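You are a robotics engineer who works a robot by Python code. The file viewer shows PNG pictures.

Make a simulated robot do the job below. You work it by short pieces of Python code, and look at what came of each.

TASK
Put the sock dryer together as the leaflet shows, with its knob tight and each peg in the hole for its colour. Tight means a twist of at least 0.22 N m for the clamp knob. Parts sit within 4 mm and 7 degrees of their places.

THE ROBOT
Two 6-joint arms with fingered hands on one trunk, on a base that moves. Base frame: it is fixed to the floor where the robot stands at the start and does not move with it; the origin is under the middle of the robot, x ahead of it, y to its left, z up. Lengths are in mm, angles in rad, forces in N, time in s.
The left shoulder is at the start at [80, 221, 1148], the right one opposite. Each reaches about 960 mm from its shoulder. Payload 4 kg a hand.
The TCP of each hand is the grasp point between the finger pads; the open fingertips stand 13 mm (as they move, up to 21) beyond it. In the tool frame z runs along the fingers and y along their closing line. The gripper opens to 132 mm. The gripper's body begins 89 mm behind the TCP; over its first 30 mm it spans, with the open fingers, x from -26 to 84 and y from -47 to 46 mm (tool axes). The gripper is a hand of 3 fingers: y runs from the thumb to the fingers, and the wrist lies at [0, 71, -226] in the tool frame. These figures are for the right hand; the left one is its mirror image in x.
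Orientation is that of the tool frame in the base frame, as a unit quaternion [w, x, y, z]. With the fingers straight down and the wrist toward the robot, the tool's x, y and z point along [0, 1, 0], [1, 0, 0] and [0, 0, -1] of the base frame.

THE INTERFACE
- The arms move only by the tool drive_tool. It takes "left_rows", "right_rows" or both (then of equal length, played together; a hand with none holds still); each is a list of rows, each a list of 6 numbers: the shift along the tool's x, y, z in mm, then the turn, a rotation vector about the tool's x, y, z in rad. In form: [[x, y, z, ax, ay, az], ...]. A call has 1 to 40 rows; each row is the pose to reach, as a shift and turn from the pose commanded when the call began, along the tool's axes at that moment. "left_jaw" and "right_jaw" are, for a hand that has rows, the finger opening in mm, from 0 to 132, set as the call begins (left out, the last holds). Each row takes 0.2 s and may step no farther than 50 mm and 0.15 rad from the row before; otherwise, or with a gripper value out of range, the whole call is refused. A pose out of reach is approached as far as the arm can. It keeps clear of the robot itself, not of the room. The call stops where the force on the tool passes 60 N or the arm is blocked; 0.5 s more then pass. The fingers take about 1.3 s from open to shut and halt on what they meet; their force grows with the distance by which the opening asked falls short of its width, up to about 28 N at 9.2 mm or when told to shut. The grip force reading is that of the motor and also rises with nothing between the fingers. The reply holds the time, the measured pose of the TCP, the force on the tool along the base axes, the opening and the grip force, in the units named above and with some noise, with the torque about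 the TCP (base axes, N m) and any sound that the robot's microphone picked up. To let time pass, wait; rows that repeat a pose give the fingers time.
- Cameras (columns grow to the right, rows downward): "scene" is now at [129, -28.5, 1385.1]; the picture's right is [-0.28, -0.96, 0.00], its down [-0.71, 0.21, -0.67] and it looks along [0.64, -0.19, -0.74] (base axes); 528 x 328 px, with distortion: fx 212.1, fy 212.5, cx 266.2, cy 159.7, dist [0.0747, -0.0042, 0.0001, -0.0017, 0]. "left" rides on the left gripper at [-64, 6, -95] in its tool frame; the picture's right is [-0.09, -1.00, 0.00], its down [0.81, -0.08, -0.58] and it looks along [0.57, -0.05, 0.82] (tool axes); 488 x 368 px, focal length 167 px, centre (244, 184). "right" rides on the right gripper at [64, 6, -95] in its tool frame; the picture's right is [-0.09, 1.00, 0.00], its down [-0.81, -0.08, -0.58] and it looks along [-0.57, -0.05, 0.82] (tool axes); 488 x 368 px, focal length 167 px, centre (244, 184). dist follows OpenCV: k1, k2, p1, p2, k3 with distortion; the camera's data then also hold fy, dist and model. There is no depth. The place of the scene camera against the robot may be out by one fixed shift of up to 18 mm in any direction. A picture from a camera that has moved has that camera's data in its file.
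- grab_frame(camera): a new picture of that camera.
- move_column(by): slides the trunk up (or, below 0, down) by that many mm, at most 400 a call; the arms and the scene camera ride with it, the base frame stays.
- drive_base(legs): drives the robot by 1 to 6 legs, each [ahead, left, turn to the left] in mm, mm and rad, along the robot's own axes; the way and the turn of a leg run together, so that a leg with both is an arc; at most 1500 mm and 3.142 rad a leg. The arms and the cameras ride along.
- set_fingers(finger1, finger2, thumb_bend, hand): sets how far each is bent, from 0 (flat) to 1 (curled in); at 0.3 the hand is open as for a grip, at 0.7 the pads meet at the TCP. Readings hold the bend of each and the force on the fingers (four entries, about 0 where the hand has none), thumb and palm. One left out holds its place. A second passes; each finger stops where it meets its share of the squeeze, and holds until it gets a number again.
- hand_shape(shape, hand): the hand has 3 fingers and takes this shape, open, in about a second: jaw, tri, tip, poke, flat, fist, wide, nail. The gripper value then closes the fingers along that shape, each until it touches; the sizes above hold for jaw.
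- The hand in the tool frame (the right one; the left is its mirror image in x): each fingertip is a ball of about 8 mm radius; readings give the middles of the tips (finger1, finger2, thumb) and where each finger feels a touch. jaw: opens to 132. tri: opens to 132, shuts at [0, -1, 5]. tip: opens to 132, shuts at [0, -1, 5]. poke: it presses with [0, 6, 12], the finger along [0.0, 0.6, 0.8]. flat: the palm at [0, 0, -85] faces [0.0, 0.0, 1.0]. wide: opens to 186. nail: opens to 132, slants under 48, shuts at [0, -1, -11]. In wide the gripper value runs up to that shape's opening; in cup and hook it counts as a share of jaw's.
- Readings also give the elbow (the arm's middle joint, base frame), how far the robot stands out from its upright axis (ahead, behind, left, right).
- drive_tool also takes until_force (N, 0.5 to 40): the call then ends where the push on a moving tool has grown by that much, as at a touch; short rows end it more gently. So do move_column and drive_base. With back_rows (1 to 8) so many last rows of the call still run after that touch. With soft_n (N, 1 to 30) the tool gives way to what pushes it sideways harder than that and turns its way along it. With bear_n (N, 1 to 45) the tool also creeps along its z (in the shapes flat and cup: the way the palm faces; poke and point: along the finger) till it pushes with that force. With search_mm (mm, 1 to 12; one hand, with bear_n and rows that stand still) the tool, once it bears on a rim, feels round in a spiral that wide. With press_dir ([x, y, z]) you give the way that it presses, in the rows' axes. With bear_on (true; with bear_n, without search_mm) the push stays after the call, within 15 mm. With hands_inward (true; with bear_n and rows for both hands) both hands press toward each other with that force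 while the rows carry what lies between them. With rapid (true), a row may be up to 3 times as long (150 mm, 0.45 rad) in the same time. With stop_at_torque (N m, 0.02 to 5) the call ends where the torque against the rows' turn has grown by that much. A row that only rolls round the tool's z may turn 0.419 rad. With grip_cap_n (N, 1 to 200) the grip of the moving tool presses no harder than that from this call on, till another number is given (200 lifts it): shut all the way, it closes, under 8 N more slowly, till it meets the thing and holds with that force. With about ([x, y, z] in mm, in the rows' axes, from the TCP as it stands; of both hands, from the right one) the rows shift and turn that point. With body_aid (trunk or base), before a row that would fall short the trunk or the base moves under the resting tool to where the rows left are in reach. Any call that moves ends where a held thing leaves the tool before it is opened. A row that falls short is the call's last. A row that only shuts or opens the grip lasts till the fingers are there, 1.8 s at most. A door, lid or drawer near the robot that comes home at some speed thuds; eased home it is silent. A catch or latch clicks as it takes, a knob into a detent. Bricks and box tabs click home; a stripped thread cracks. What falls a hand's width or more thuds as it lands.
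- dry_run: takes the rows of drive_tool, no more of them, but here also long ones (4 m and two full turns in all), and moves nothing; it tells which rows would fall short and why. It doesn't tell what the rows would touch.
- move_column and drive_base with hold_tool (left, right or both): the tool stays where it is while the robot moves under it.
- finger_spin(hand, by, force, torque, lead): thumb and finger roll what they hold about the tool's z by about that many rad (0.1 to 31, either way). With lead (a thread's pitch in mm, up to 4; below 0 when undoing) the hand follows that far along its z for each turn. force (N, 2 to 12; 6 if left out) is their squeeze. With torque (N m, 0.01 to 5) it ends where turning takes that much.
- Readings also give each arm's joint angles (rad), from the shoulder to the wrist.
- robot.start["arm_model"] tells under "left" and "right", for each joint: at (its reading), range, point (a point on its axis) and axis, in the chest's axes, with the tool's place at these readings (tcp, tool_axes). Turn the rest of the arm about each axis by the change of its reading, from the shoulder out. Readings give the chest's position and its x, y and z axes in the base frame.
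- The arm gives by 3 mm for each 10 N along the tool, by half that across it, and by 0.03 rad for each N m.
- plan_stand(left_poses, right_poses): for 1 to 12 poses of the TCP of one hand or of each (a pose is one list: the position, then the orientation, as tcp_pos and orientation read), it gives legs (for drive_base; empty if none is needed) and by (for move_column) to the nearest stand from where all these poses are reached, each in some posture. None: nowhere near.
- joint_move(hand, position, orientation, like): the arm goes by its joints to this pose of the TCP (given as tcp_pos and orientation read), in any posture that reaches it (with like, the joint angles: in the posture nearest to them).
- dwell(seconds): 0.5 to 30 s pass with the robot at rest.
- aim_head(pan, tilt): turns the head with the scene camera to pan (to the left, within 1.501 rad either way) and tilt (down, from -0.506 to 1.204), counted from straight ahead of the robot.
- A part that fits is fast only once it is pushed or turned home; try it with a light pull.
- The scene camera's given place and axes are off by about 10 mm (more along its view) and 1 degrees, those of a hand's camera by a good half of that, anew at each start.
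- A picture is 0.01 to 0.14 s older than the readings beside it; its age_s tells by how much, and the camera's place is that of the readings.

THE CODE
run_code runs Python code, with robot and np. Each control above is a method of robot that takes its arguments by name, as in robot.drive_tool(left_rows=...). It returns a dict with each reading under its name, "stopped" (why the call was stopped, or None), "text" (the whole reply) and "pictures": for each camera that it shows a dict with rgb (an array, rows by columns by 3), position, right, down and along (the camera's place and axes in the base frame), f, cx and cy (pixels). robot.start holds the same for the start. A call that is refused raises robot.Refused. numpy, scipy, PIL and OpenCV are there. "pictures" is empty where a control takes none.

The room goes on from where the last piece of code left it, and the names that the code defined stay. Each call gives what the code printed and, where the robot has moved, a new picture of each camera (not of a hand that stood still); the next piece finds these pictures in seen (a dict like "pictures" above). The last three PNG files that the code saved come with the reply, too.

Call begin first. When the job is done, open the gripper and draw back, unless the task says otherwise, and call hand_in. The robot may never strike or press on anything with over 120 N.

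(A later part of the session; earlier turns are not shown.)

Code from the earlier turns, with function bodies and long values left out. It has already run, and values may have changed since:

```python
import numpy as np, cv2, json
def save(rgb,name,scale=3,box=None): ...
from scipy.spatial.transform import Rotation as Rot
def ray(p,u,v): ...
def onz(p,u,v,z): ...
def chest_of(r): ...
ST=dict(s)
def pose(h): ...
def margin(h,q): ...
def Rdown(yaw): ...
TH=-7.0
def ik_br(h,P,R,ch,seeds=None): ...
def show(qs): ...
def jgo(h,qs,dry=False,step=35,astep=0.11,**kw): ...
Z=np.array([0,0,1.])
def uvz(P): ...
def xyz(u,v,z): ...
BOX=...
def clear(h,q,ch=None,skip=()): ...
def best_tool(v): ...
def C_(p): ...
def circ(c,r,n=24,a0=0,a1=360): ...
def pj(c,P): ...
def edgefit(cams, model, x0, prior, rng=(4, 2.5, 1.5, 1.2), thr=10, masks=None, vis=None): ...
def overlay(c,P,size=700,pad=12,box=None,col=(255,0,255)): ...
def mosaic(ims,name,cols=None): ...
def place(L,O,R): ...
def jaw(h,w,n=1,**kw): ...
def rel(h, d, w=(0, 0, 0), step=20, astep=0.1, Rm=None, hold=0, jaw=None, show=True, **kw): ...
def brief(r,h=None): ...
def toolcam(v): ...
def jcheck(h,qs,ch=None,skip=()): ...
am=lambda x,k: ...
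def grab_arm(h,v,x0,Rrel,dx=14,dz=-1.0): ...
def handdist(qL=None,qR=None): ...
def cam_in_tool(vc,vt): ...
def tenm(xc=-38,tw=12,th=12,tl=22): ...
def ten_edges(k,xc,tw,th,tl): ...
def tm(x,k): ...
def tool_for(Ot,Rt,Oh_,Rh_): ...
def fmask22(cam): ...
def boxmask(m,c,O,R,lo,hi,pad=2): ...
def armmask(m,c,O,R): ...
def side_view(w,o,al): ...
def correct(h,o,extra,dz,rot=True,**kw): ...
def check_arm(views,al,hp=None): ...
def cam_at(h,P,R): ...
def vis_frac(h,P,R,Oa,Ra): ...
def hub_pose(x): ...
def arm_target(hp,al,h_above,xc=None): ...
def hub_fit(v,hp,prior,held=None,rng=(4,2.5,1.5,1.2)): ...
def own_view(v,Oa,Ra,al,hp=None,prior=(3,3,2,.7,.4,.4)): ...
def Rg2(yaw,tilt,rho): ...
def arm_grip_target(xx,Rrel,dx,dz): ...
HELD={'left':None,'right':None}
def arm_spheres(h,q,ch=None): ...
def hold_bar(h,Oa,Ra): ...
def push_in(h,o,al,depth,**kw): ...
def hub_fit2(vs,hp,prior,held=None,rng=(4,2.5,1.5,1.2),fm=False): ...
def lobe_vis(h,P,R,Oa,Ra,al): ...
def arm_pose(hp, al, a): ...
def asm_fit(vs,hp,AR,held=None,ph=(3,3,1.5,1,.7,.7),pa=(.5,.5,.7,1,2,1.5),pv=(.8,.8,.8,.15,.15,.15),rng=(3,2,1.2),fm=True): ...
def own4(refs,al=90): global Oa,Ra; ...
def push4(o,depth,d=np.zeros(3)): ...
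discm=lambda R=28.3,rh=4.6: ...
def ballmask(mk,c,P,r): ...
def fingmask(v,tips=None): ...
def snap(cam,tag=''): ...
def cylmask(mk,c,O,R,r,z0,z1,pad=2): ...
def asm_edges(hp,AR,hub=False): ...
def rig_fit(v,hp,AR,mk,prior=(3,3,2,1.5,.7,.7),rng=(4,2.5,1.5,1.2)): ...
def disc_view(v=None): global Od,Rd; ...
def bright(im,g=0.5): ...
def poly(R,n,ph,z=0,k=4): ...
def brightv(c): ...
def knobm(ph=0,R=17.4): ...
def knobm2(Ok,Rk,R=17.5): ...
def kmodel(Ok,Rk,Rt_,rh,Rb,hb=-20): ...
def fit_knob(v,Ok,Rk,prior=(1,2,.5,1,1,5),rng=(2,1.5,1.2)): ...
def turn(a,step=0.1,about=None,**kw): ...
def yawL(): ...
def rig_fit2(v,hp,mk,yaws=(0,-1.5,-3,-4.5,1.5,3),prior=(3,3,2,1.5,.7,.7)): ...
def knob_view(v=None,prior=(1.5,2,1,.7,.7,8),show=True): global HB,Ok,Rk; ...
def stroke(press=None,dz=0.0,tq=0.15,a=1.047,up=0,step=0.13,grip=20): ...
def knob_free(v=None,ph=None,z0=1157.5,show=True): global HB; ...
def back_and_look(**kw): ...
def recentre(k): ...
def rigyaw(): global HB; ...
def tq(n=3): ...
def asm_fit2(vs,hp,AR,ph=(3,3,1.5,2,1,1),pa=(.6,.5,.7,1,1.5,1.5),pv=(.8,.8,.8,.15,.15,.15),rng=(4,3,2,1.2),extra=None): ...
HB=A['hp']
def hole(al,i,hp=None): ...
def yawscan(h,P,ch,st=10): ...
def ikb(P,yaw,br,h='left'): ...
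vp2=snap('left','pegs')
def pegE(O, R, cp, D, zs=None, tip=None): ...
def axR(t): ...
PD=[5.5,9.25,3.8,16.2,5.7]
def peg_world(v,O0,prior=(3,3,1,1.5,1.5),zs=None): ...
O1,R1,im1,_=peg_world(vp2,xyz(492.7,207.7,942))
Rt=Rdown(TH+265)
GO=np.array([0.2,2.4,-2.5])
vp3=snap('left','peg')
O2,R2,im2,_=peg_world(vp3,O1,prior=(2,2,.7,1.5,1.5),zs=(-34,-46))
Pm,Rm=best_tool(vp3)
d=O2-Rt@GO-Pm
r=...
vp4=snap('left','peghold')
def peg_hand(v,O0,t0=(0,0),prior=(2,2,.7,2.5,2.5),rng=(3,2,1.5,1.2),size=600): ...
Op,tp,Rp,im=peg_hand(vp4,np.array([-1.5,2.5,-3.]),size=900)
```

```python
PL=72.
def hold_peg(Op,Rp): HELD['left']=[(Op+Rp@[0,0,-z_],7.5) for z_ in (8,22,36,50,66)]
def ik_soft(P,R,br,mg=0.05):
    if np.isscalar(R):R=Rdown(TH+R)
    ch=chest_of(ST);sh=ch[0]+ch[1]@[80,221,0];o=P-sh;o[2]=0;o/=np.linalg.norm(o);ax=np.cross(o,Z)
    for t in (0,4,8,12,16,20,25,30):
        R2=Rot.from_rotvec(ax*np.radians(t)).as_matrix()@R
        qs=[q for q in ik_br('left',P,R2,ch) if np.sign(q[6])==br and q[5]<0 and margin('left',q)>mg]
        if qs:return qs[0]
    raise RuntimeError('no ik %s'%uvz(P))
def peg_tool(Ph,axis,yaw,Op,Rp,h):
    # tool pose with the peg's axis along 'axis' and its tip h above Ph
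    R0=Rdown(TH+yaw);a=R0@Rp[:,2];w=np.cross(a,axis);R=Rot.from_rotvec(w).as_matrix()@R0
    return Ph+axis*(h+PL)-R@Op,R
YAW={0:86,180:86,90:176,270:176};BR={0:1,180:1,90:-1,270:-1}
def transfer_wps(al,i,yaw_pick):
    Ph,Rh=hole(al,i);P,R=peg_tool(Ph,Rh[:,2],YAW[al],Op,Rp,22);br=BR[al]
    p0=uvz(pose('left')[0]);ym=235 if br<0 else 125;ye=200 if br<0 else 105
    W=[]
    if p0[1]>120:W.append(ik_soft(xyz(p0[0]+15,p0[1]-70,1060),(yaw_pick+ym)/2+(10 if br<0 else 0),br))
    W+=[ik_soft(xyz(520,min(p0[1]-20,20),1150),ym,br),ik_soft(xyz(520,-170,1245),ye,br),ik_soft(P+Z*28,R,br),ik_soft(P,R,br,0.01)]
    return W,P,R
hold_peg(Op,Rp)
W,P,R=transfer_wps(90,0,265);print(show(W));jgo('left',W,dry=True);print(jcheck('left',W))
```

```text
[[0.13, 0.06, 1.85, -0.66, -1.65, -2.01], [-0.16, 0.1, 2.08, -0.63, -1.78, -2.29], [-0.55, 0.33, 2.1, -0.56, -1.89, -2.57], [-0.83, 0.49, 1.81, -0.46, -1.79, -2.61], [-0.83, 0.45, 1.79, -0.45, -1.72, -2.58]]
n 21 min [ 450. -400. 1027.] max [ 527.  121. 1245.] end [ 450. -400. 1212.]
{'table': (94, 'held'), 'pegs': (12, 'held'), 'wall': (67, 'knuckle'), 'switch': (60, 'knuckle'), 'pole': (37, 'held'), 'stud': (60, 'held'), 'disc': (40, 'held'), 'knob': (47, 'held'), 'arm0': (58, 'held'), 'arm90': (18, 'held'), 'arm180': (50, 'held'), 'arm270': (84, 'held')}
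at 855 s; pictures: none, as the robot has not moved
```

```python
p0=uvz(pose('left')[0])
W=[ik_soft(xyz(p0[0],p0[1],1030),265,-1)]+W
print(jcheck('left',W));jgo('left',W)
PEGS={}
def scene_mask(v,c,held=None):
    mk=fingmask(v);cylmask(mk,c,xyz(HB[0],HB[1],1153),np.eye(3),18,0,-20);cylmask(mk,c,xyz(HB[0],HB[1],1132),np.eye(3),29,0,-10)
    for (al,i) in PEGS:
        O,R=hole(al,i);cylmask(mk,c,O,R,10,0,17);cylmask(mk,c,O,R,6.5,-10,-56)
    if held is not None:
        cylmask(mk,c,*held,9.5,0,-17);cylmask(mk,c,*held,6,-16,-PL)
    return mk
def peg_view(al,i,v=None,show=True):
    global Op,tp,Rp,HB
    v=v or snap('left','pegins');Op,tp,Rp,im=peg_hand(v,Op,tp,prior=(1.5,2,.5,2,1),size=500)
    Pm,Rm=best_tool(v);Ow,Rw=Pm+Rm@Op,Rm@Rp;c=C_(v);mk=scene_mask(v,c,(Ow,Rw))
    x,im2=rig_fit2(v,HB,mk,yaws=(0,-2,2),prior=(3,3,1.2,1.5,.5,.5));HB=np.r_[x[:2],1111,x[3:]]
    Ph,Rh=hole(al,i,x);tip=Ow-Rw[:,2]*PL;e=tip-Ph
    hgt=e@Rh[:,2];ax=tip-Rw[:,2]*min(hgt,0)-Ph
    print('tip-hole uvz',uvz(e),'tilt',uvz(Rw[:,2]-Rh[:,2])*57.3)
    if show:
        Pd=np.vstack([circ((0,0,0),6.7,24)[0]@Rh.T+Ph,circ((0,0,-PL),4.5,12)[0]@Rw.T+Ow])
        mosaic([im,overlay(c,Pd,500,25),cv2.resize(im2,None,fx=.65,fy=.65)],'a.png')
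    return dict(Pm=Pm,Rm=Rm,Ow=Ow,Rw=Rw,e=e,Rh=Rh,Ph=Ph,v=v,tip=tip)
o=peg_view(90,0)
```

```text
{'table': (98, 'held'), 'pegs': (16, 'held'), 'wall': (41, 'knuckle'), 'switch': (41, 'knuckle'), 'pole': (37, 'held'), 'stud': (60, 'held'), 'disc': (40, 'held'), 'knob': (47, 'held'), 'arm0': (58, 'held'), 'arm90': (18, 'held'), 'arm180': (50, 'held'), 'arm270': (84, 'held')}
n 22 min [ 450. -400. 1030.] max [ 527.  148. 1245.] end [ 450. -400. 1212.]
l t 860.2 uvz [496.7, -342.4, 1209.9] F [-0.4, -0.4, 0.0] T [-0.03, 0.0, -0.03] open 10.3 gf 14.2 ff [9.4, 6.9, 0.0, 0.0, 12.9, 0.0] J [-0.84, 0.45, 1.78, -0.46, -1.72, -2.58]
peg in hand [-0.46  3.88 -3.03] tilt [2.78 0.39] {'n': 61, 'tot': 86, 'rms': 0.21, 'sd': [0.29, 0.11, 0.42, 0.23, 0.7]}
rig [ 486.09 -414.49 1111.1    -4.21    0.01   -0.09] 315 0.16
tip-hole uvz [ 0.91 -0.47 19.76] tilt [-0.37 -1.17 -0.01]
at 861 s; pictures: scene, left, a.png
```

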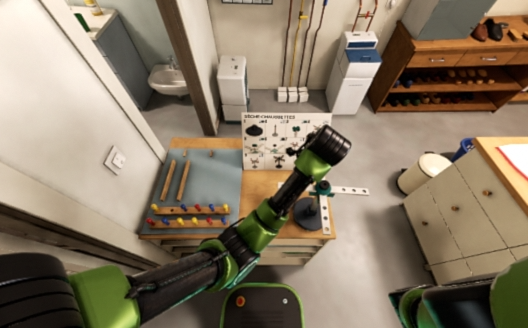

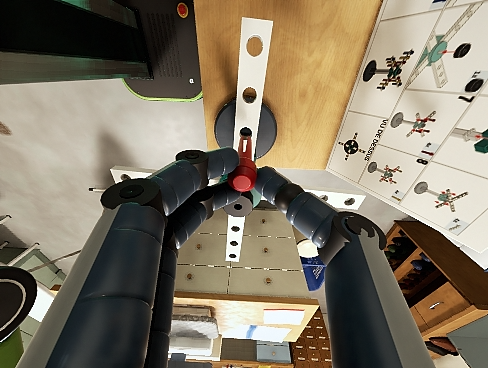

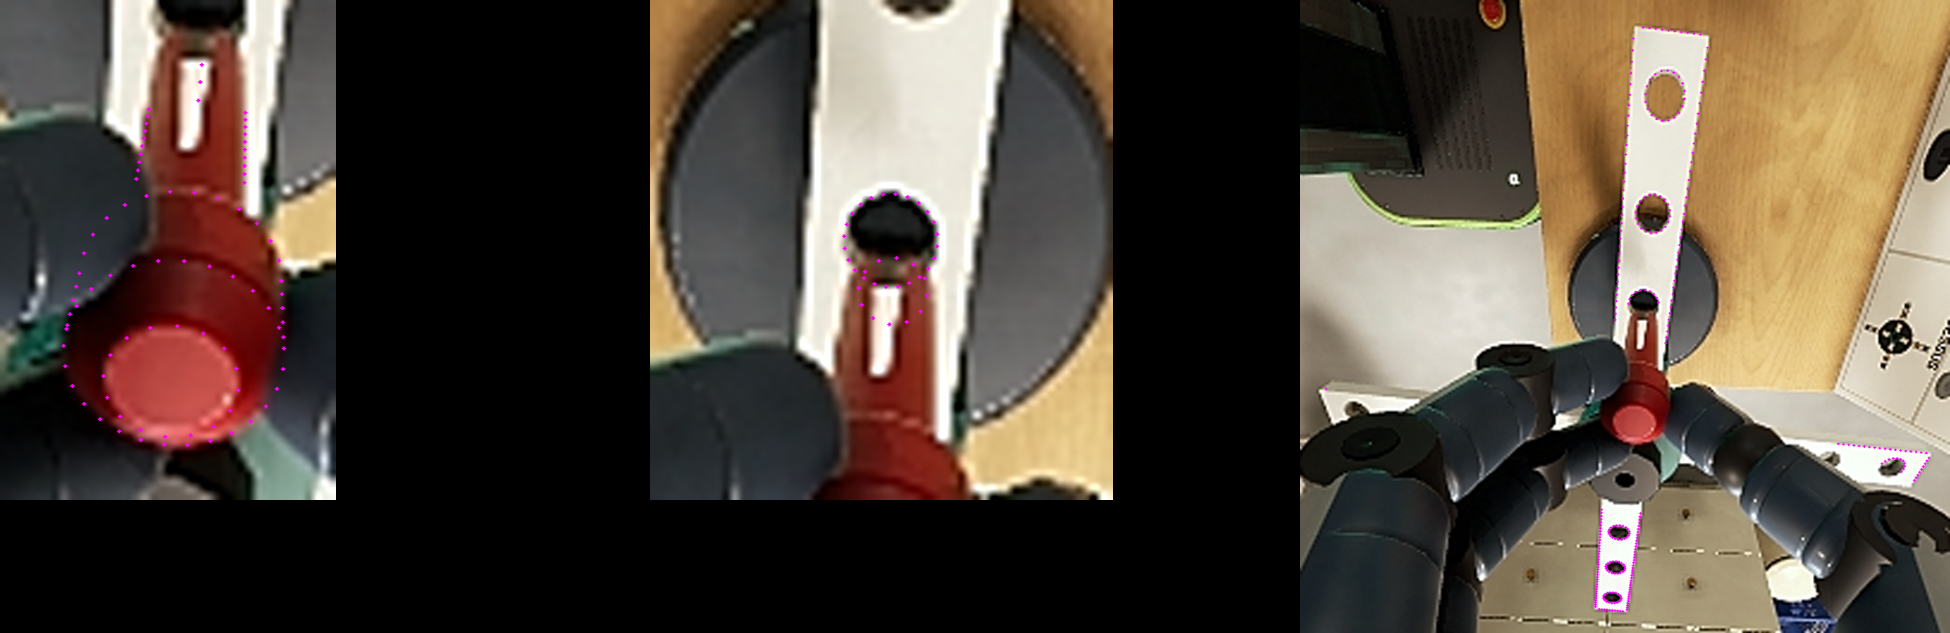

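```python
def peg_corr(o,h,step=5,gain=0.7,**kw):
    ax=o['Rh'][:,2];w=np.cross(o['Rw'][:,2],ax)*gain;dR=Rot.from_rotvec(w).as_matrix()
    Pn=o['Ph']+ax*h+dR@(o['Pm']-o['tip']);return rel('left',Pn-o['Pm'],w,Rm=o['Rm'],step=step,**kw)
peg_corr(o,4,until_force=2)
o=peg_view(90,0)
if np.hypot(*o['e'][:2])>0.6: peg_corr(o,3,gain=0)
r=rel('left',-o['Rh'][:,2]*15,step=1.5,until_force=2)
o=peg_view(90,0)
```

```text
l t 861.9 uvz [495.8, -340.9, 1194.3] F [-0.4, -0.2, 0.3] T [0.02, 0.04, -0.02] open 10.0 gf 14.4 ff [9.6, 7.0, 0.0, 0.0, 13.0, 0.0] J [-0.83, 0.42, 1.78, -0.44, -1.68, -2.56]
peg in hand [-0.42  3.91 -3.  ] tilt [2.76 0.01] {'n': 60, 'tot': 86, 'rms': 0.2, 'sd': [0.28, 0.11, 0.42, 0.22, 0.67]}
rig [ 485.95 -413.67 1110.93   -4.3     0.06   -0.09] 287 0.18
tip-hole uvz [0.49 0.74 3.88] tilt [-0.27 -0.65 -0.  ]
l t 862.9 uvz [494.2, -342.1, 1192.9] F [0.4, -0.3, -0.1] T [-0.01, 0.0, 0.0] open 10.0 gf 13.5 ff [9.6, 7.1, 0.0, 0.0, 13.1, 0.0] J [-0.83, 0.42, 1.78, -0.44, -1.68, -2.55]
l t 865.6 uvz [495.0, -340.8, 1178.6] F [0.3, -0.3, 0.1] T [0.03, 0.01, 0.02] open 10.0 gf 13.9 ff [10.5, 6.8, 0.0, 0.0, 13.2, 0.0] J [-0.83, 0.4, 1.76, -0.44, -1.65, -2.54]
peg in hand [-0.23  3.88 -2.93] tilt [ 2.91 -0.19] {'n': 60, 'tot': 86, 'rms': 0.22, 'sd': [0.29, 0.11, 0.43, 0.26, 0.72]}
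rig [ 486.28 -413.72 1110.23   -4.17    0.05   -0.07] 265 0.18
tip-hole uvz [  0.11   0.03 -11.66] tilt [-0.45 -0.83 -0.01]
at 866 s; pictures: scene, left, a.png
```

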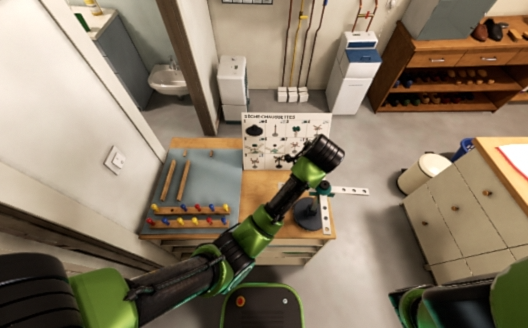

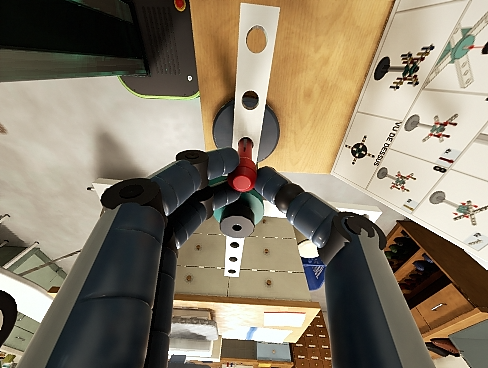

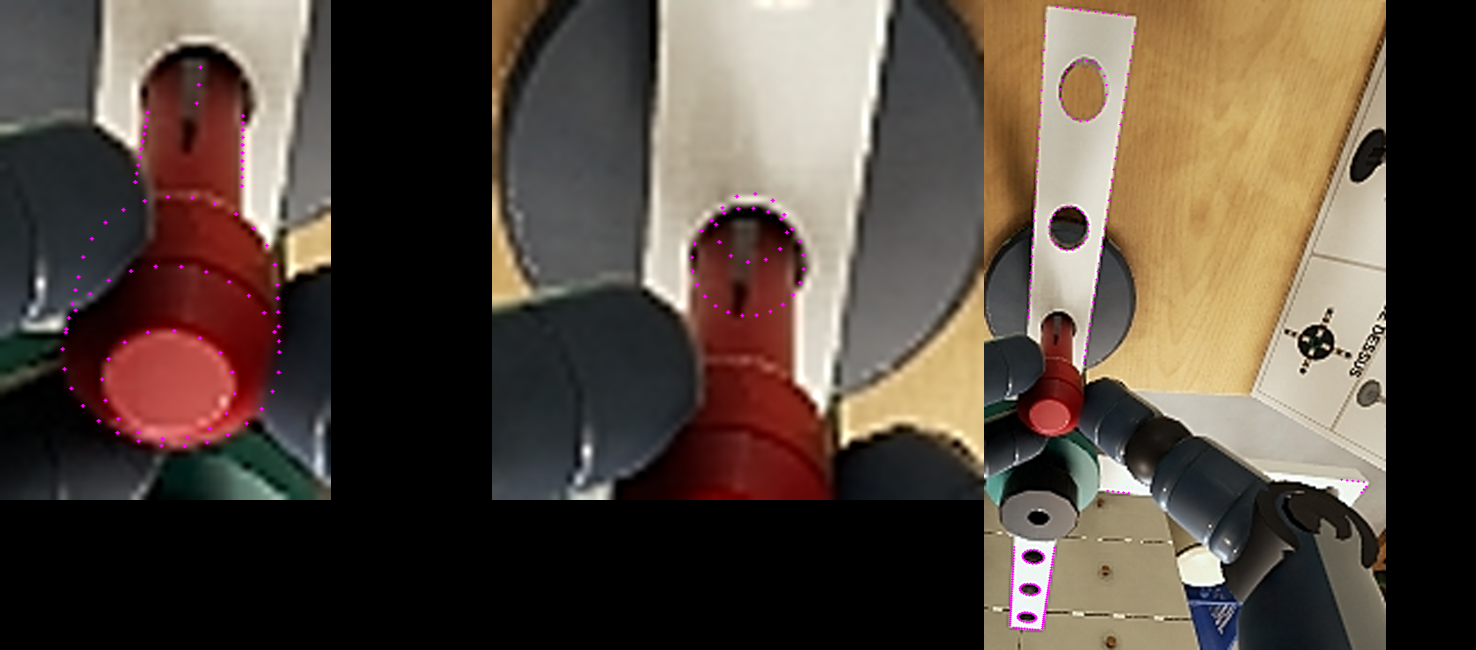

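```python
r=rel('left',-o['Rh'][:,2]*(54.8+o['e'][2]),step=3,until_force=2)
o=peg_view(90,0);print(ST['left_mean force'])
```

```text
l t 869.5 uvz [494.9, -342.7, 1136.9] F [-0.5, 0.4, 0.8] T [0.0, -0.02, 0.04] open 10.0 gf 14.0 ff [10.7, 6.9, 0.0, 0.0, 13.1, 0.0] J [-0.83, 0.35, 1.7, -0.44, -1.55, -2.49]
peg in hand [-0.56  3.95 -3.01] tilt [ 3.06 -0.9 ] {'n': 51, 'tot': 86, 'rms': 0.23, 'sd': [0.29, 0.13, 0.41, 0.46, 0.76]}
rig [ 485.74 -414.81 1111.35   -3.79    0.42   -0.  ] 234 0.22
tip-hole uvz [  1.04   1.11 -54.98] tilt [-0.78 -1.18 -0.02]
[0.23, 0.39, 0.12]
at 870 s; pictures: scene, left, a.png
```

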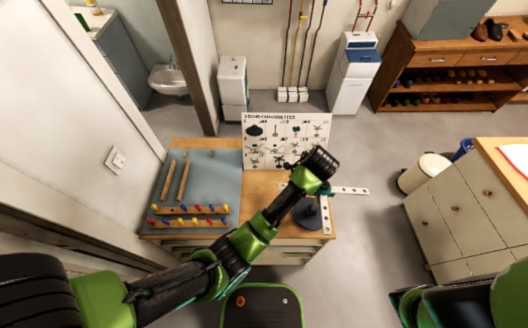

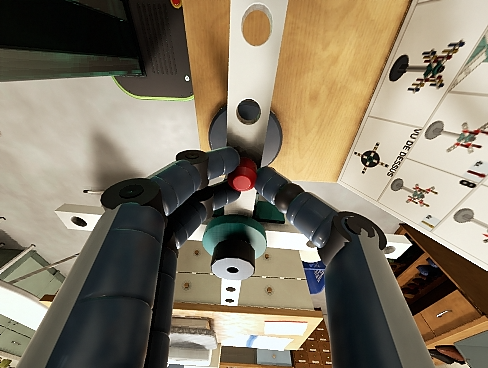

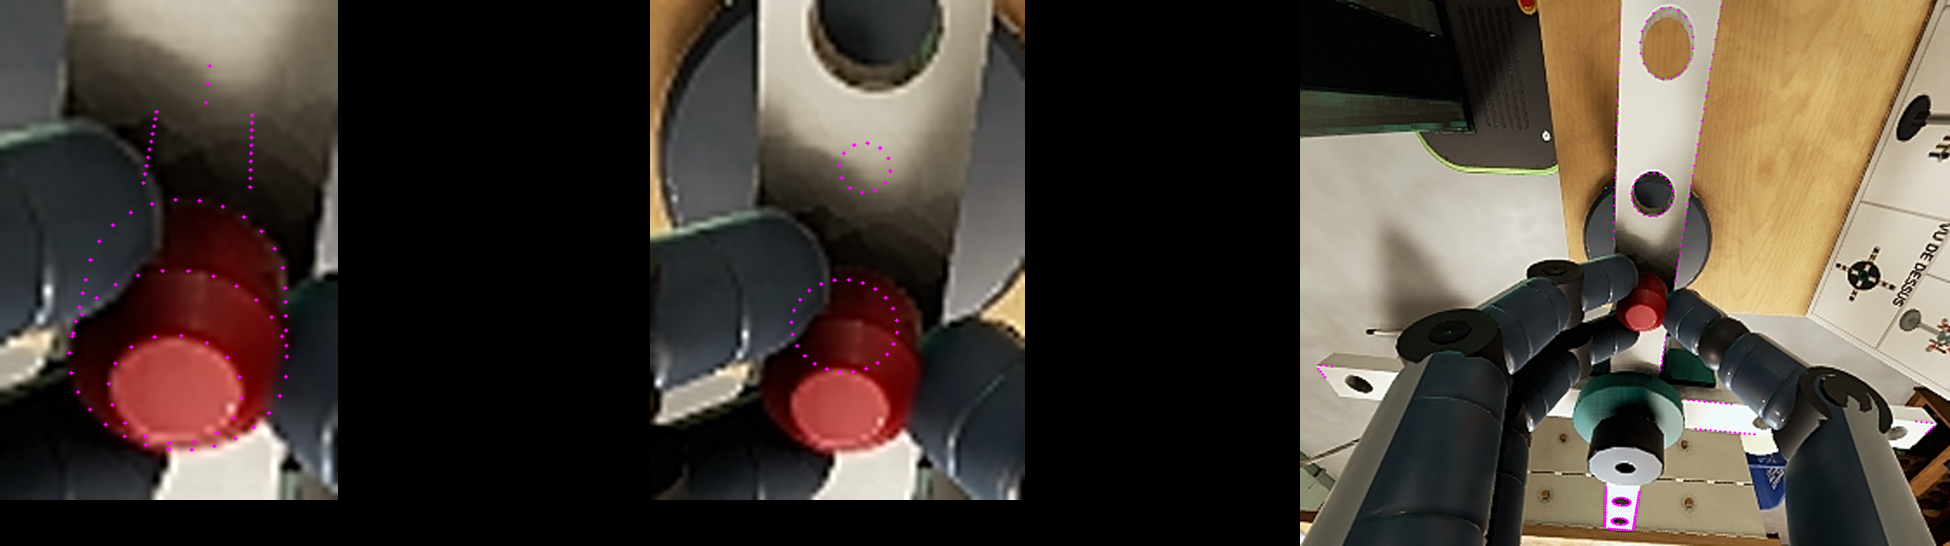

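```python
def peg_release(al,i,col):
    global HB
    jaw('left',36,1);rel('left',Z*40,step=10,show=False)
    HELD['left']=None;PEGS[(al,i)]=col
    p=uvz(hole(al,i)[0]);BOX['peg%d_%d'%(al,i)]=([p[0]-10,p[1]-10,1060],[p[0]+10,p[1]+10,1139])
    v=snap('left','pegdone');c=C_(v);x,im2=rig_fit2(v,HB,scene_mask(v,c),yaws=(0,-2,2),prior=(3,3,1.2,1.5,.5,.5));HB=np.r_[x[:2],1111,x[3:]]
    Ph,Rh=hole(al,i,x);O,R,im,info=peg_world(v,Ph+Rh[:,2]*16.2,prior=(.7,.7,3,2,2));print('top over hole (out,side,up)',Rh.T@(O-Ph))
    return im
im=peg_release(90,0,'R');mosaic([im],'a.png')
```

```text
rig [ 485.87 -414.28 1110.73   -3.72    0.08   -0.29] 279 0.19
peg [ 490.95 -340.99 1138.47] [ 0.6  -0.65] 64 66 0.21
top over hole (out,side,up) [-0.56 -0.6  17.62]
at 873 s; pictures: scene, left, a.png
```

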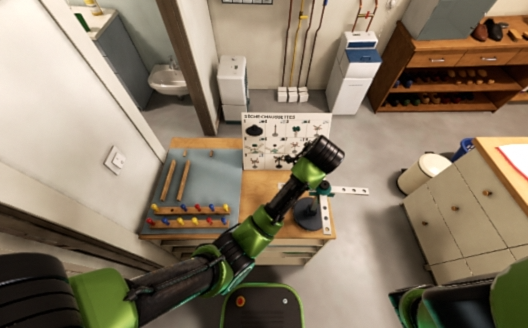

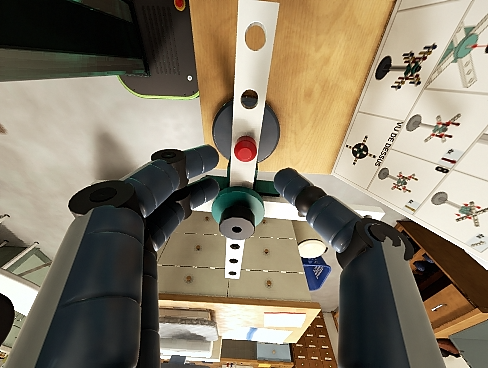

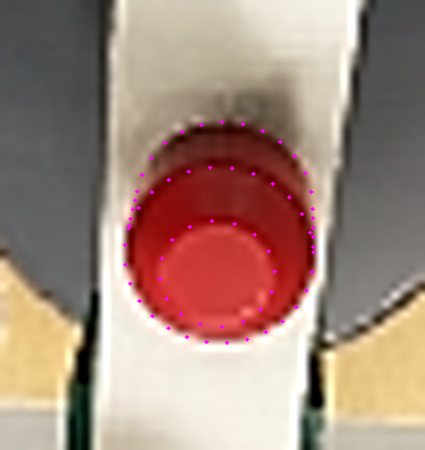

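```python
for (u,v_,yaws,br) in ((432,268,(290,300,310,320,330),-1),(492,268,(300,310,320,330),-1),(432,208,(260,275,290),-1),(492,148,(255,),-1),(432,148,(255,),-1),(492,88,(120,135,150),1),(432,88,(120,135,150),1),(432,28,(110,130),1),(492,28,(110,130),1),(432,-32,(110,),1),(492,-32,(110,),1)):
    for yaw in yaws:
        out=[]
        for z_ in (939,985,1005):
            q=ikb(xyz(u,v_,z_),yaw,br)
            out.append(None if q is None else (round(margin('left',q),2),{k:v for k,v in clear('left',q,skip=('pegs','table')).items() if v[0]<60}))
        print(u,v_,yaw,out[0],[o_ and o_[0] for o_ in out[1:]])
```

```text
432 268 290 (0.53, {'wall': (-21, 'knuckle')}) [0.43, 0.38]
432 268 300 (0.42, {'wall': (-18, 'knuckle')}) [0.32, 0.27]
432 268 310 (0.32, {'wall': (-12, 'knuckle'), 'switch': (53, 'wrist')}) [0.21, 0.17]
432 268 320 (0.22, {'wall': (-6, 'knuckle'), 'switch': (41, 'wrist')}) [0.11, 0.07]
432 268 330 (0.13, {'wall': (2, 'knuckle'), 'switch': (29, 'wrist')}) [0.02, None]
492 268 300 (0.42, {'wall': (-18, 'knuckle'), 'switch': (18, 'wrist')}) [0.31, 0.26]
492 268 310 (0.32, {'wall': (-12, 'knuckle'), 'switch': (15, 'wrist')}) [0.21, 0.17]
492 268 320 (0.23, {'wall': (-6, 'knuckle'), 'switch': (10, 'wrist')}) [0.12, 0.07]
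492 268 330 (0.15, {'wall': (2, 'knuckle'), 'switch': (6, 'wrist')}) [0.03, None]
432 208 260 (0.77, {'wall': (36, 'knuckle')}) [0.66, 0.61]
432 208 275 (0.6, {'wall': (35, 'knuckle')}) [0.5, 0.45]
432 208 290 (0.43, {'wall': (39, 'knuckle')}) [0.33, 0.28]
492 148 255 (0.71, {}) [0.6, 0.55]
432 148 255 (0.73, {}) [0.62, 0.57]
492 88 120 (0.55, {}) [0.45, 0.4]
492 88 135 (0.72, {}) [0.61, 0.57]
492 88 150 (0.82, {}) [0.75, 0.7]
432 88 120 (0.51, {}) [0.4, 0.36]
432 88 135 (0.68, {}) [0.58, 0.53]
432 88 150 (0.76, {}) [0.62, 0.56]
432 28 110 (0.51, {}) [0.41, 0.36]
432 28 130 (0.75, {}) [0.63, 0.57]
492 28 110 (0.53, {}) [0.43, 0.39]
492 28 130 (0.76, {}) [0.65, 0.6]
432 -32 110 (0.63, {}) [0.53, 0.48]
492 -32 110 (0.64, {}) [0.53, 0.48]
at 873 s; pictures: none, as the robot has not moved
```

```python
c=C_(vp2)
for (a,b) in ((1545,62),(1700,12),(1535,90),(1820,6)):
    print((a,b),[uvz(onz(c,(a+.5)/4-.5,(b+.5)/4-.5,z_)).round(0).tolist() for z_ in (0,80)])
for (a,b) in ((1552,5),(1522,90),(1400,430),(1290,735)):
    print('table edge',uvz(onz(c,(a+.5)/4-.5,(b+.5)/4-.5,865)).round(0))
save(bright(vp2['rgb'],.7),'a.png',6,(300,0,488,130));save(bright(vp3['rgb'],.7),'b.png',3)
```

```text
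(1545, 62) [[244.0, 858.0, 0.0], [259.0, 809.0, 80.0]]
(1700, 12) [[202.0, 1010.0, 0.0], [220.0, 950.0, 80.0]]
(1535, 90) [[268.0, 858.0, 0.0], [280.0, 809.0, 80.0]]
(1820, 6) [[195.0, 1141.0, 0.0], [213.0, 1070.0, 80.0]]
table edge [389. 324. 865.]
table edge [402. 324. 865.]
table edge [471. 324. 865.]
table edge [576. 324. 865.]
at 873 s; pictures: a.png, b.png
```

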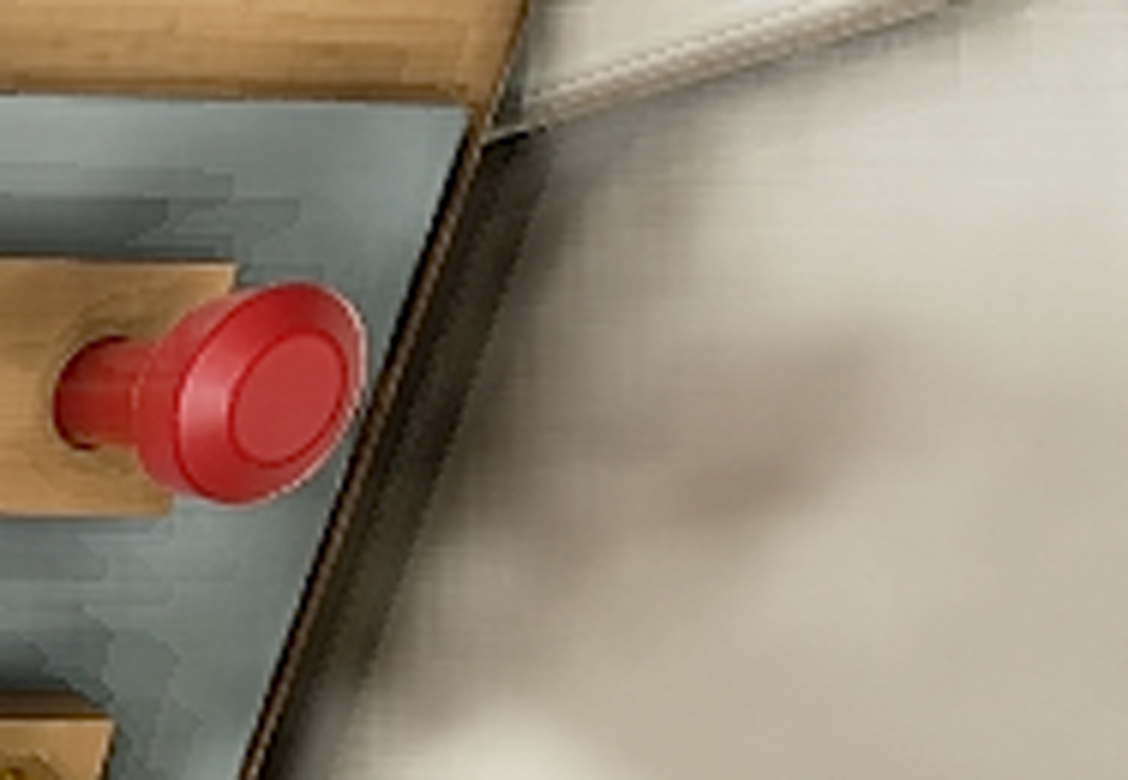

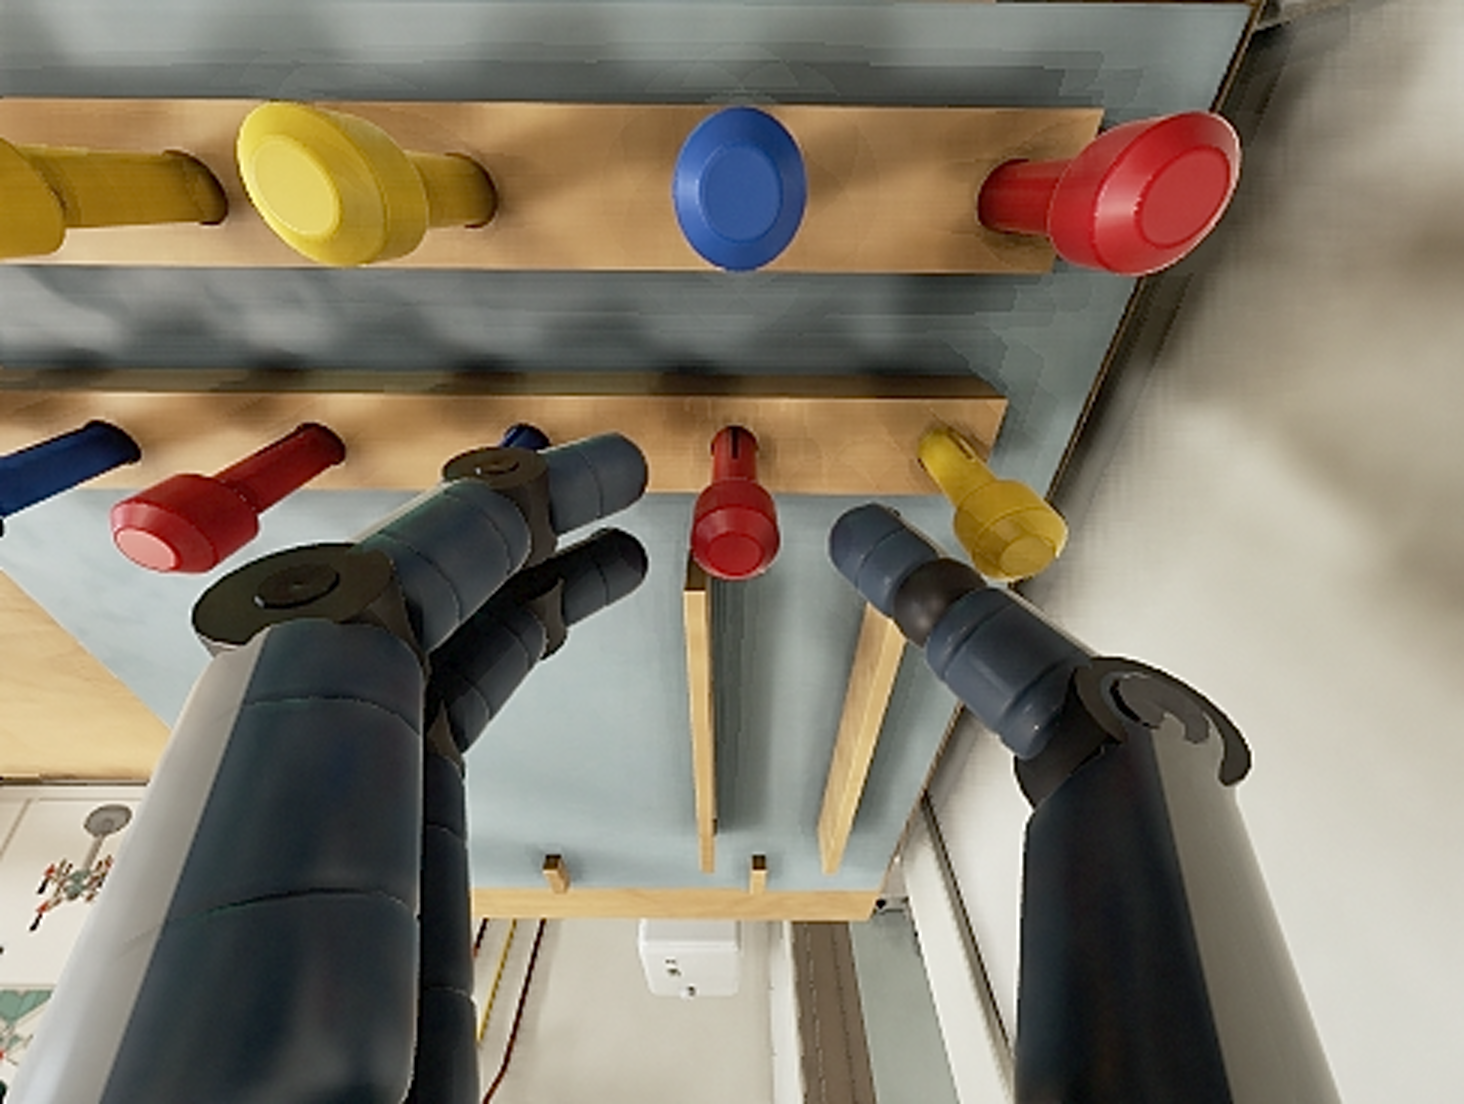

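```python
for u in (432,492):
  for yaw in (325,340,355):
    for tilt,rho in ((-6,5),(-10,6),(-10,10)):
        R=Rg2(TH+yaw,tilt,rho);out=[]
        for z_ in (939,985,1010):
            q=ikb(xyz(u,268,z_),R,-1)
            out.append(None if q is None else (round(margin('left',q),2),{k:v for k,v in clear('left',q,skip=('pegs','table')).items() if v[0]<60}))
        print(u,yaw,tilt,rho,uvz(R[:,2]).round(2),out[0],[o_ and o_[0] for o_ in out[1:]])
```

```text
432 325 -6 5 [ 0.13  0.04 -0.99] (0.27, {'wall': (-1, 'knuckle'), 'switch': (59, 'wrist')}) [0.16, 0.1]
432 325 -10 6 [ 0.18  0.08 -0.98] (0.32, {'wall': (1, 'knuckle')}) [0.21, 0.15]
432 325 -10 10 [ 0.24  0.04 -0.97] (0.36, {'wall': (-1, 'knuckle')}) [0.25, 0.19]
432 340 -6 5 [ 0.12  0.07 -0.99] (0.14, {'wall': (13, 'knuckle'), 'switch': (45, 'wrist')}) [0.02, None]
432 340 -10 6 [ 0.16  0.13 -0.98] (0.18, {'wall': (15, 'knuckle')}) [0.07, 0.01]
432 340 -10 10 [ 0.22  0.1  -0.97] (0.23, {'wall': (13, 'knuckle')}) [0.11, 0.05]
432 355 -6 5 [ 0.1   0.1  -0.99] (0.03, {'wall': (18, 'palm'), 'switch': (30, 'wrist')}) [None, None]
432 355 -10 6 [ 0.12  0.16 -0.98] (0.06, {'wall': (26, 'palm'), 'switch': (46, 'wrist')}) [None, None]
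432 355 -10 10 [ 0.19  0.16 -0.97] (0.11, {'wall': (25, 'palm'), 'switch': (56, 'wrist')}) [None, None]
492 325 -6 5 [ 0.13  0.04 -0.99] (0.27, {'wall': (-1, 'knuckle'), 'switch': (25, 'wrist')}) [0.15, 0.09]
492 325 -10 6 [ 0.18  0.08 -0.98] (0.31, {'wall': (1, 'knuckle'), 'switch': (37, 'wrist')}) [0.2, 0.14]
492 325 -10 10 [ 0.24  0.04 -0.97] (0.35, {'wall': (-1, 'knuckle'), 'switch': (39, 'wrist')}) [0.24, 0.17]
492 340 -6 5 [ 0.12  0.07 -0.99] (0.15, {'wall': (13, 'knuckle'), 'switch': (22, 'wrist')}) [0.03, None]
492 340 -10 6 [ 0.16  0.13 -0.98] (0.18, {'wall': (15, 'knuckle'), 'switch': (34, 'wrist')}) [0.07, 0.0]
492 340 -10 10 [ 0.22  0.1  -0.97] (0.23, {'wall': (13, 'knuckle'), 'switch': (35, 'wrist')}) [0.11, 0.05]
492 355 -6 5 [ 0.1   0.1  -0.99] (0.05, {'wall': (18, 'palm'), 'switch': (10, 'wrist')}) [None, None]
492 355 -10 6 [ 0.12  0.16 -0.98] (0.08, {'wall': (26, 'palm'), 'switch': (26, 'wrist')}) [None, None]
492 355 -10 10 [ 0.19  0.16 -0.97] (0.12, {'wall': (25, 'palm'), 'switch': (27, 'wrist')}) [None, None]
at 873 s; pictures: none, as the robot has not moved
```

```python
def brnow(): return int(np.sign(ST['left_joint angles'][6]))
def rack_wps(u,v_,R,br,yaw):
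    b0=brnow();p0=uvz(pose('left')[0]);W=[]
    ye=lambda b:200 if b<0 else 105;ym=lambda b:235 if b<0 else 125
    if p0[1]<-150:
        W+=[ik_soft(xyz(p0[0],p0[1],max(p0[2],1205)),pose('left')[1],b0),ik_soft(xyz(520,-170,1225),ye(b0),b0)]
    if b0!=br: W+=[ik_soft(xyz(470,-20,1180),ym(b0),b0),ik_soft(xyz(470,-20,1180),ym(br),br)]
    W.append(ik_soft(xyz(520,min(v_-10,20),1120),ym(br),br))
    if v_>120:W.append(ik_soft(xyz(u+15,v_-70,1040),(yaw+ym(br))/2+(10 if br<0 else 0),br))
    W.append(ik_soft(xyz(u,v_-(6 if v_>250 else 0),982),R,br,0.02))
    return W
def colour_at(v,P):
    c=C_(v);uv=pj(c,np.atleast_2d(P))[0].round().astype(int);im=np.array(c['rgb'])[uv[1]-2:uv[1]+3,uv[0]-2:uv[0]+3].reshape(-1,3).mean(0);r_,g,b=im
    return ('B' if b>r_ else 'Y' if g>0.68*r_ and b<0.75*g else 'R'),im.round()
def pick(u,v_,Rt,col,op=34):
    global Op,tp,Rp
    v=snap('left','peg');O1,R1,im1,info=peg_world(v,xyz(u+.8,v_-.7,942));cc=colour_at(v,O1-Z*8+(C_(v)['position']-O1)*[1,1,0]/np.linalg.norm((C_(v)['position']-O1)[:2])*9);print(cc)
    assert info['n']>45 and cc[0]==col and np.linalg.norm(O1-xyz(u,v_,942))<5,'peg not as expected'
    Pm,Rm=best_tool(v);G=np.array([0.2,2.6,0]);tg=lambda O: O-Z*7.3-Rt@(G+[0,0,4.6])
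    rel('left',tg(O1)-Pm+Z*14,Rot.from_matrix(Rt@Rm.T).as_rotvec(),Rm=Rm,step=10,show=False)
    r=rel('left',-Z*14,step=3,until_force=2.5,show=False);assert not r['stopped']
    v=snap('left','peg');O2,R2,im2,info=peg_world(v,O1,prior=(2,2,.7,1.5,1.5),zs=(-34,-46));Pm,Rm=best_tool(v)
    d=tg(O2)-Pm;print('residual',uvz(d));assert np.linalg.norm(d)<4
    rel('left',d,Rm=Rm,show=False)
    r=jaw('left',0,3,grip_cap_n=14);print('open',r['left_opening'],r['left_finger forces'],ST['left_fingertips'],r['left_wrist_force'])
    assert 7<r['left_opening']<17
    r=rel('left',Z*24,step=3,until_force=4,show=False);assert not r['stopped']
    r=rel('left',Z*18,step=8,show=False)
    a=Rm.T@Z;O0=Rt.T@(O2-tg(O2))+[-.6,.8,0]
    v=snap('left','peghold');Op,tp,Rp,im3=peg_hand(v,O0,(a[1]*57.3+1,-a[0]*57.3),prior=(2,2,.7,2.5,1.5),size=500)
    hold_peg(Op,Rp);mosaic([im1,im2,im3],'a.png')
def transfer(al,i,yaw_pick,dry=False):
    W,P,R=transfer_wps(al,i,yaw_pick);p0=uvz(pose('left')[0])
    W=[ik_soft(xyz(p0[0],p0[1]-(8 if p0[1]>250 else 0),1032),pose('left')[1],brnow(),0.02)]+W
    ck=jcheck('left',W,skip=('pegs',));print(ck)
    if dry:return W
    assert min(v[0] for v in ck.values())>5
    jgo('left',W)
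RW=Rg2(TH+340,-6,7)
jaw('left',32,1)
W=rack_wps(432,268,RW,-1,340);print(show(W));jgo('left',W,dry=True);print(jcheck('left',W))
```

```text
[[-0.83, 0.44, 1.78, -0.44, -1.71, -2.56], [-0.55, 0.29, 2.08, -0.55, -1.85, -2.54], [-0.15, 0.07, 2.02, -0.62, -1.71, -2.24], [0.3, 0.04, 1.81, -0.73, -1.9, -1.62], [0.52, 0.08, 1.61, -0.53, -1.96, -0.98]]
n 31 min [ 450. -401.  982.] max [ 522.  207. 1225.] end [461. 207. 982.]
{'table': (93, 'tip'), 'pegs': (13, 'tip'), 'wall': (18, 'knuckle'), 'switch': (54, 'wrist'), 'pole': (70, 'tip'), 'stud': (66, 'tip'), 'disc': (57, 'tip'), 'knob': (49, 'tip'), 'arm0': (74, 'tip'), 'arm90': (56, 'tip'), 'arm180': (71, 'tip'), 'arm270': (95, 'tip'), 'peg90_0': (44, 'tip')}
at 874 s; pictures: scene, left
```

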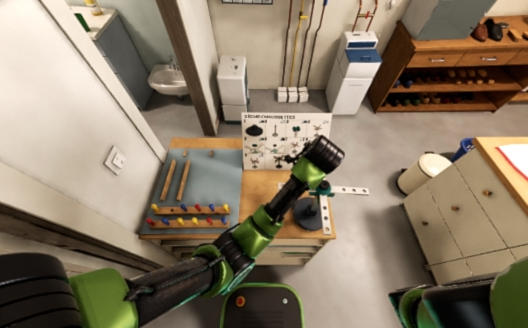

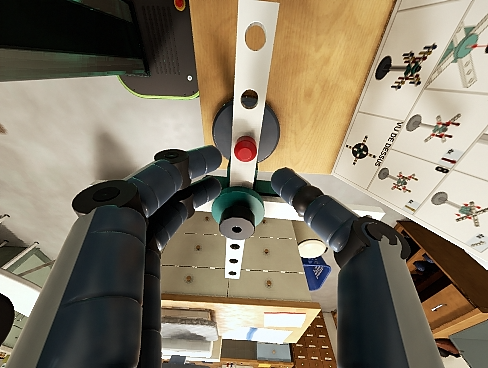

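```python
jgo('left',W)
v=snap('left','peg');O1,R1,im1,info=peg_world(v,xyz(432.8,267.3,942));mosaic([im1],'a.png')
print(clear('left',np.array(ST['left_joint angles'])))
```

```text
n 31 min [ 450. -401.  982.] max [ 522.  207. 1225.] end [461. 207. 982.]
l t 881.1 uvz [432.5, 261.2, 982.9] F [-0.6, 0.6, 0.0] T [-0.01, 0.03, 0.01] open 32.5 gf 0.0 ff [0.0, 0.1, 0.0, 0.0, 0.0, 0.0] J [0.52, 0.08, 1.62, -0.53, -1.97, -0.98]
peg [434.32 268.79 942.47] [0.18 0.93] 65 66 0.22
{'table': (94, 'tip'), 'pegs': (14, 'tip'), 'wall': (18, 'knuckle'), 'switch': (53, 'wrist'), 'base': (469, 'elbow'), 'pole': (441, 'elbow'), 'stud': (493, 'elbow'), 'hooks': (253, 'upper'), 'disc': (462, 'elbow'), 'knob': (473, 'elbow'), 'arm0': (501, 'elbow'), 'arm90': (363, 'fore'), 'arm180': (406, 'elbow'), 'arm270': (501, 'elbow'), 'peg90_0': (432, 'elbow'), 'leaf': (424, 'knuckle')}
at 882 s; pictures: scene, left, a.png
```

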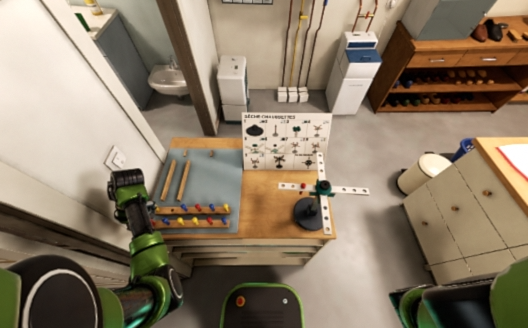

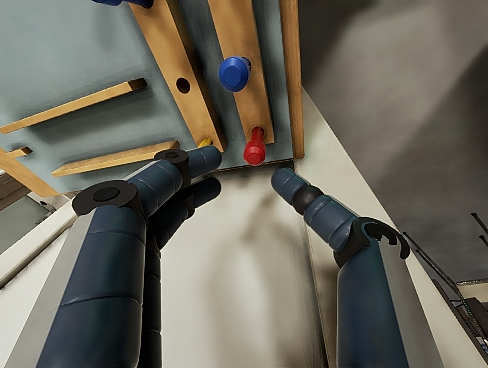

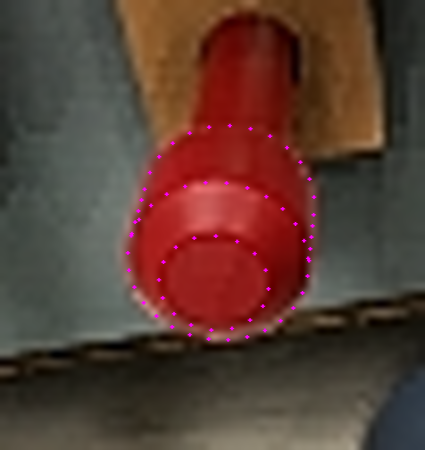

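```python
save(bright(v['rgb'],.7),'a.png',5,(220,120,420,368))
def azline(c,pix):
    o,r=ray(c,*pix);return uvz(o)[:2],uvz(r)[:2]/np.linalg.norm(r[:2])
def inter(a,b):
    t=np.linalg.solve(np.c_[a[1],-b[1]],b[0]-a[0]);return a[0]+a[1]*t[0]
c2=C_(vp2);c1=C_(v)
for pa in ((425,3),(455,1.5)):
    for pb in ((296,175),(301,200),(320,340)):
        print(pa,pb,inter(azline(c2,pa),azline(c1,pb)))
```

```text
(425, 3) (296, 175) [399.71 320.88]
(425, 3) (301, 200) [399.06 323.18]
(425, 3) (320, 340) [402.74 310.22]
(455, 1.5) (296, 175) [398.44 340.93]
(455, 1.5) (301, 200) [397.65 344.06]
(455, 1.5) (320, 340) [402.04 326.6 ]
at 882 s; pictures: a.png
```

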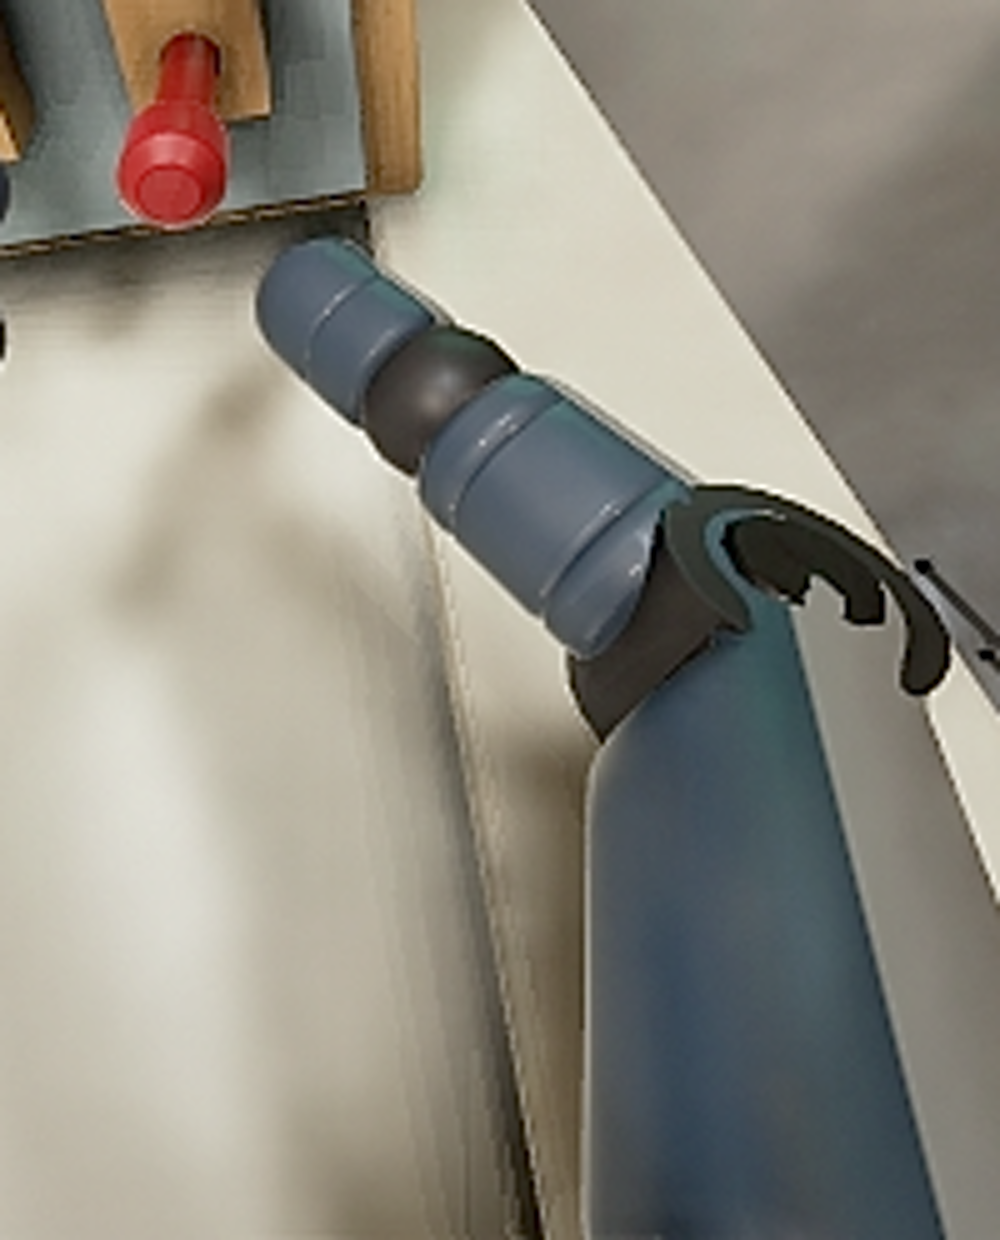

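```python
pick(432,268,RW,'R')
transfer(270,0,340,dry=True)
```

```text
peg [434.4  268.83 942.58] [0.18 0.85] 65 66 0.23
('R', array([162.,  34.,  28.]))
peg [434.35 268.5  942.57] [0.16 0.4 ] 84 86 0.23
residual [ 0.38 -1.48  0.12]
open 11.7 [7.7, 6.2, 0.0, 0.0, 12.1, 0.0] [[-12.0, 15.7, 5.2], [12.4, 11.3, 4.3], [-0.2, -11.3, 2.9]] [-0.4, -0.5, -0.4]
peg in hand [-0.48  5.74 -2.91] tilt [ 9.12 -6.48] {'n': 72, 'tot': 86, 'rms': 0.22, 'sd': [0.34, 0.11, 0.48, 0.22, 0.74]}
{'table': (86, 'held'), 'wall': (21, 'knuckle'), 'switch': (74, 'knuckle'), 'pole': (38, 'held'), 'stud': (28, 'held'), 'disc': (34, 'held'), 'knob': (15, 'held'), 'arm0': (44, 'held'), 'arm90': (45, 'held'), 'arm180': (55, 'held'), 'arm270': (18, 'held'), 'peg90_0': (41, 'held')}
at 891 s; pictures: scene, left, a.png
```

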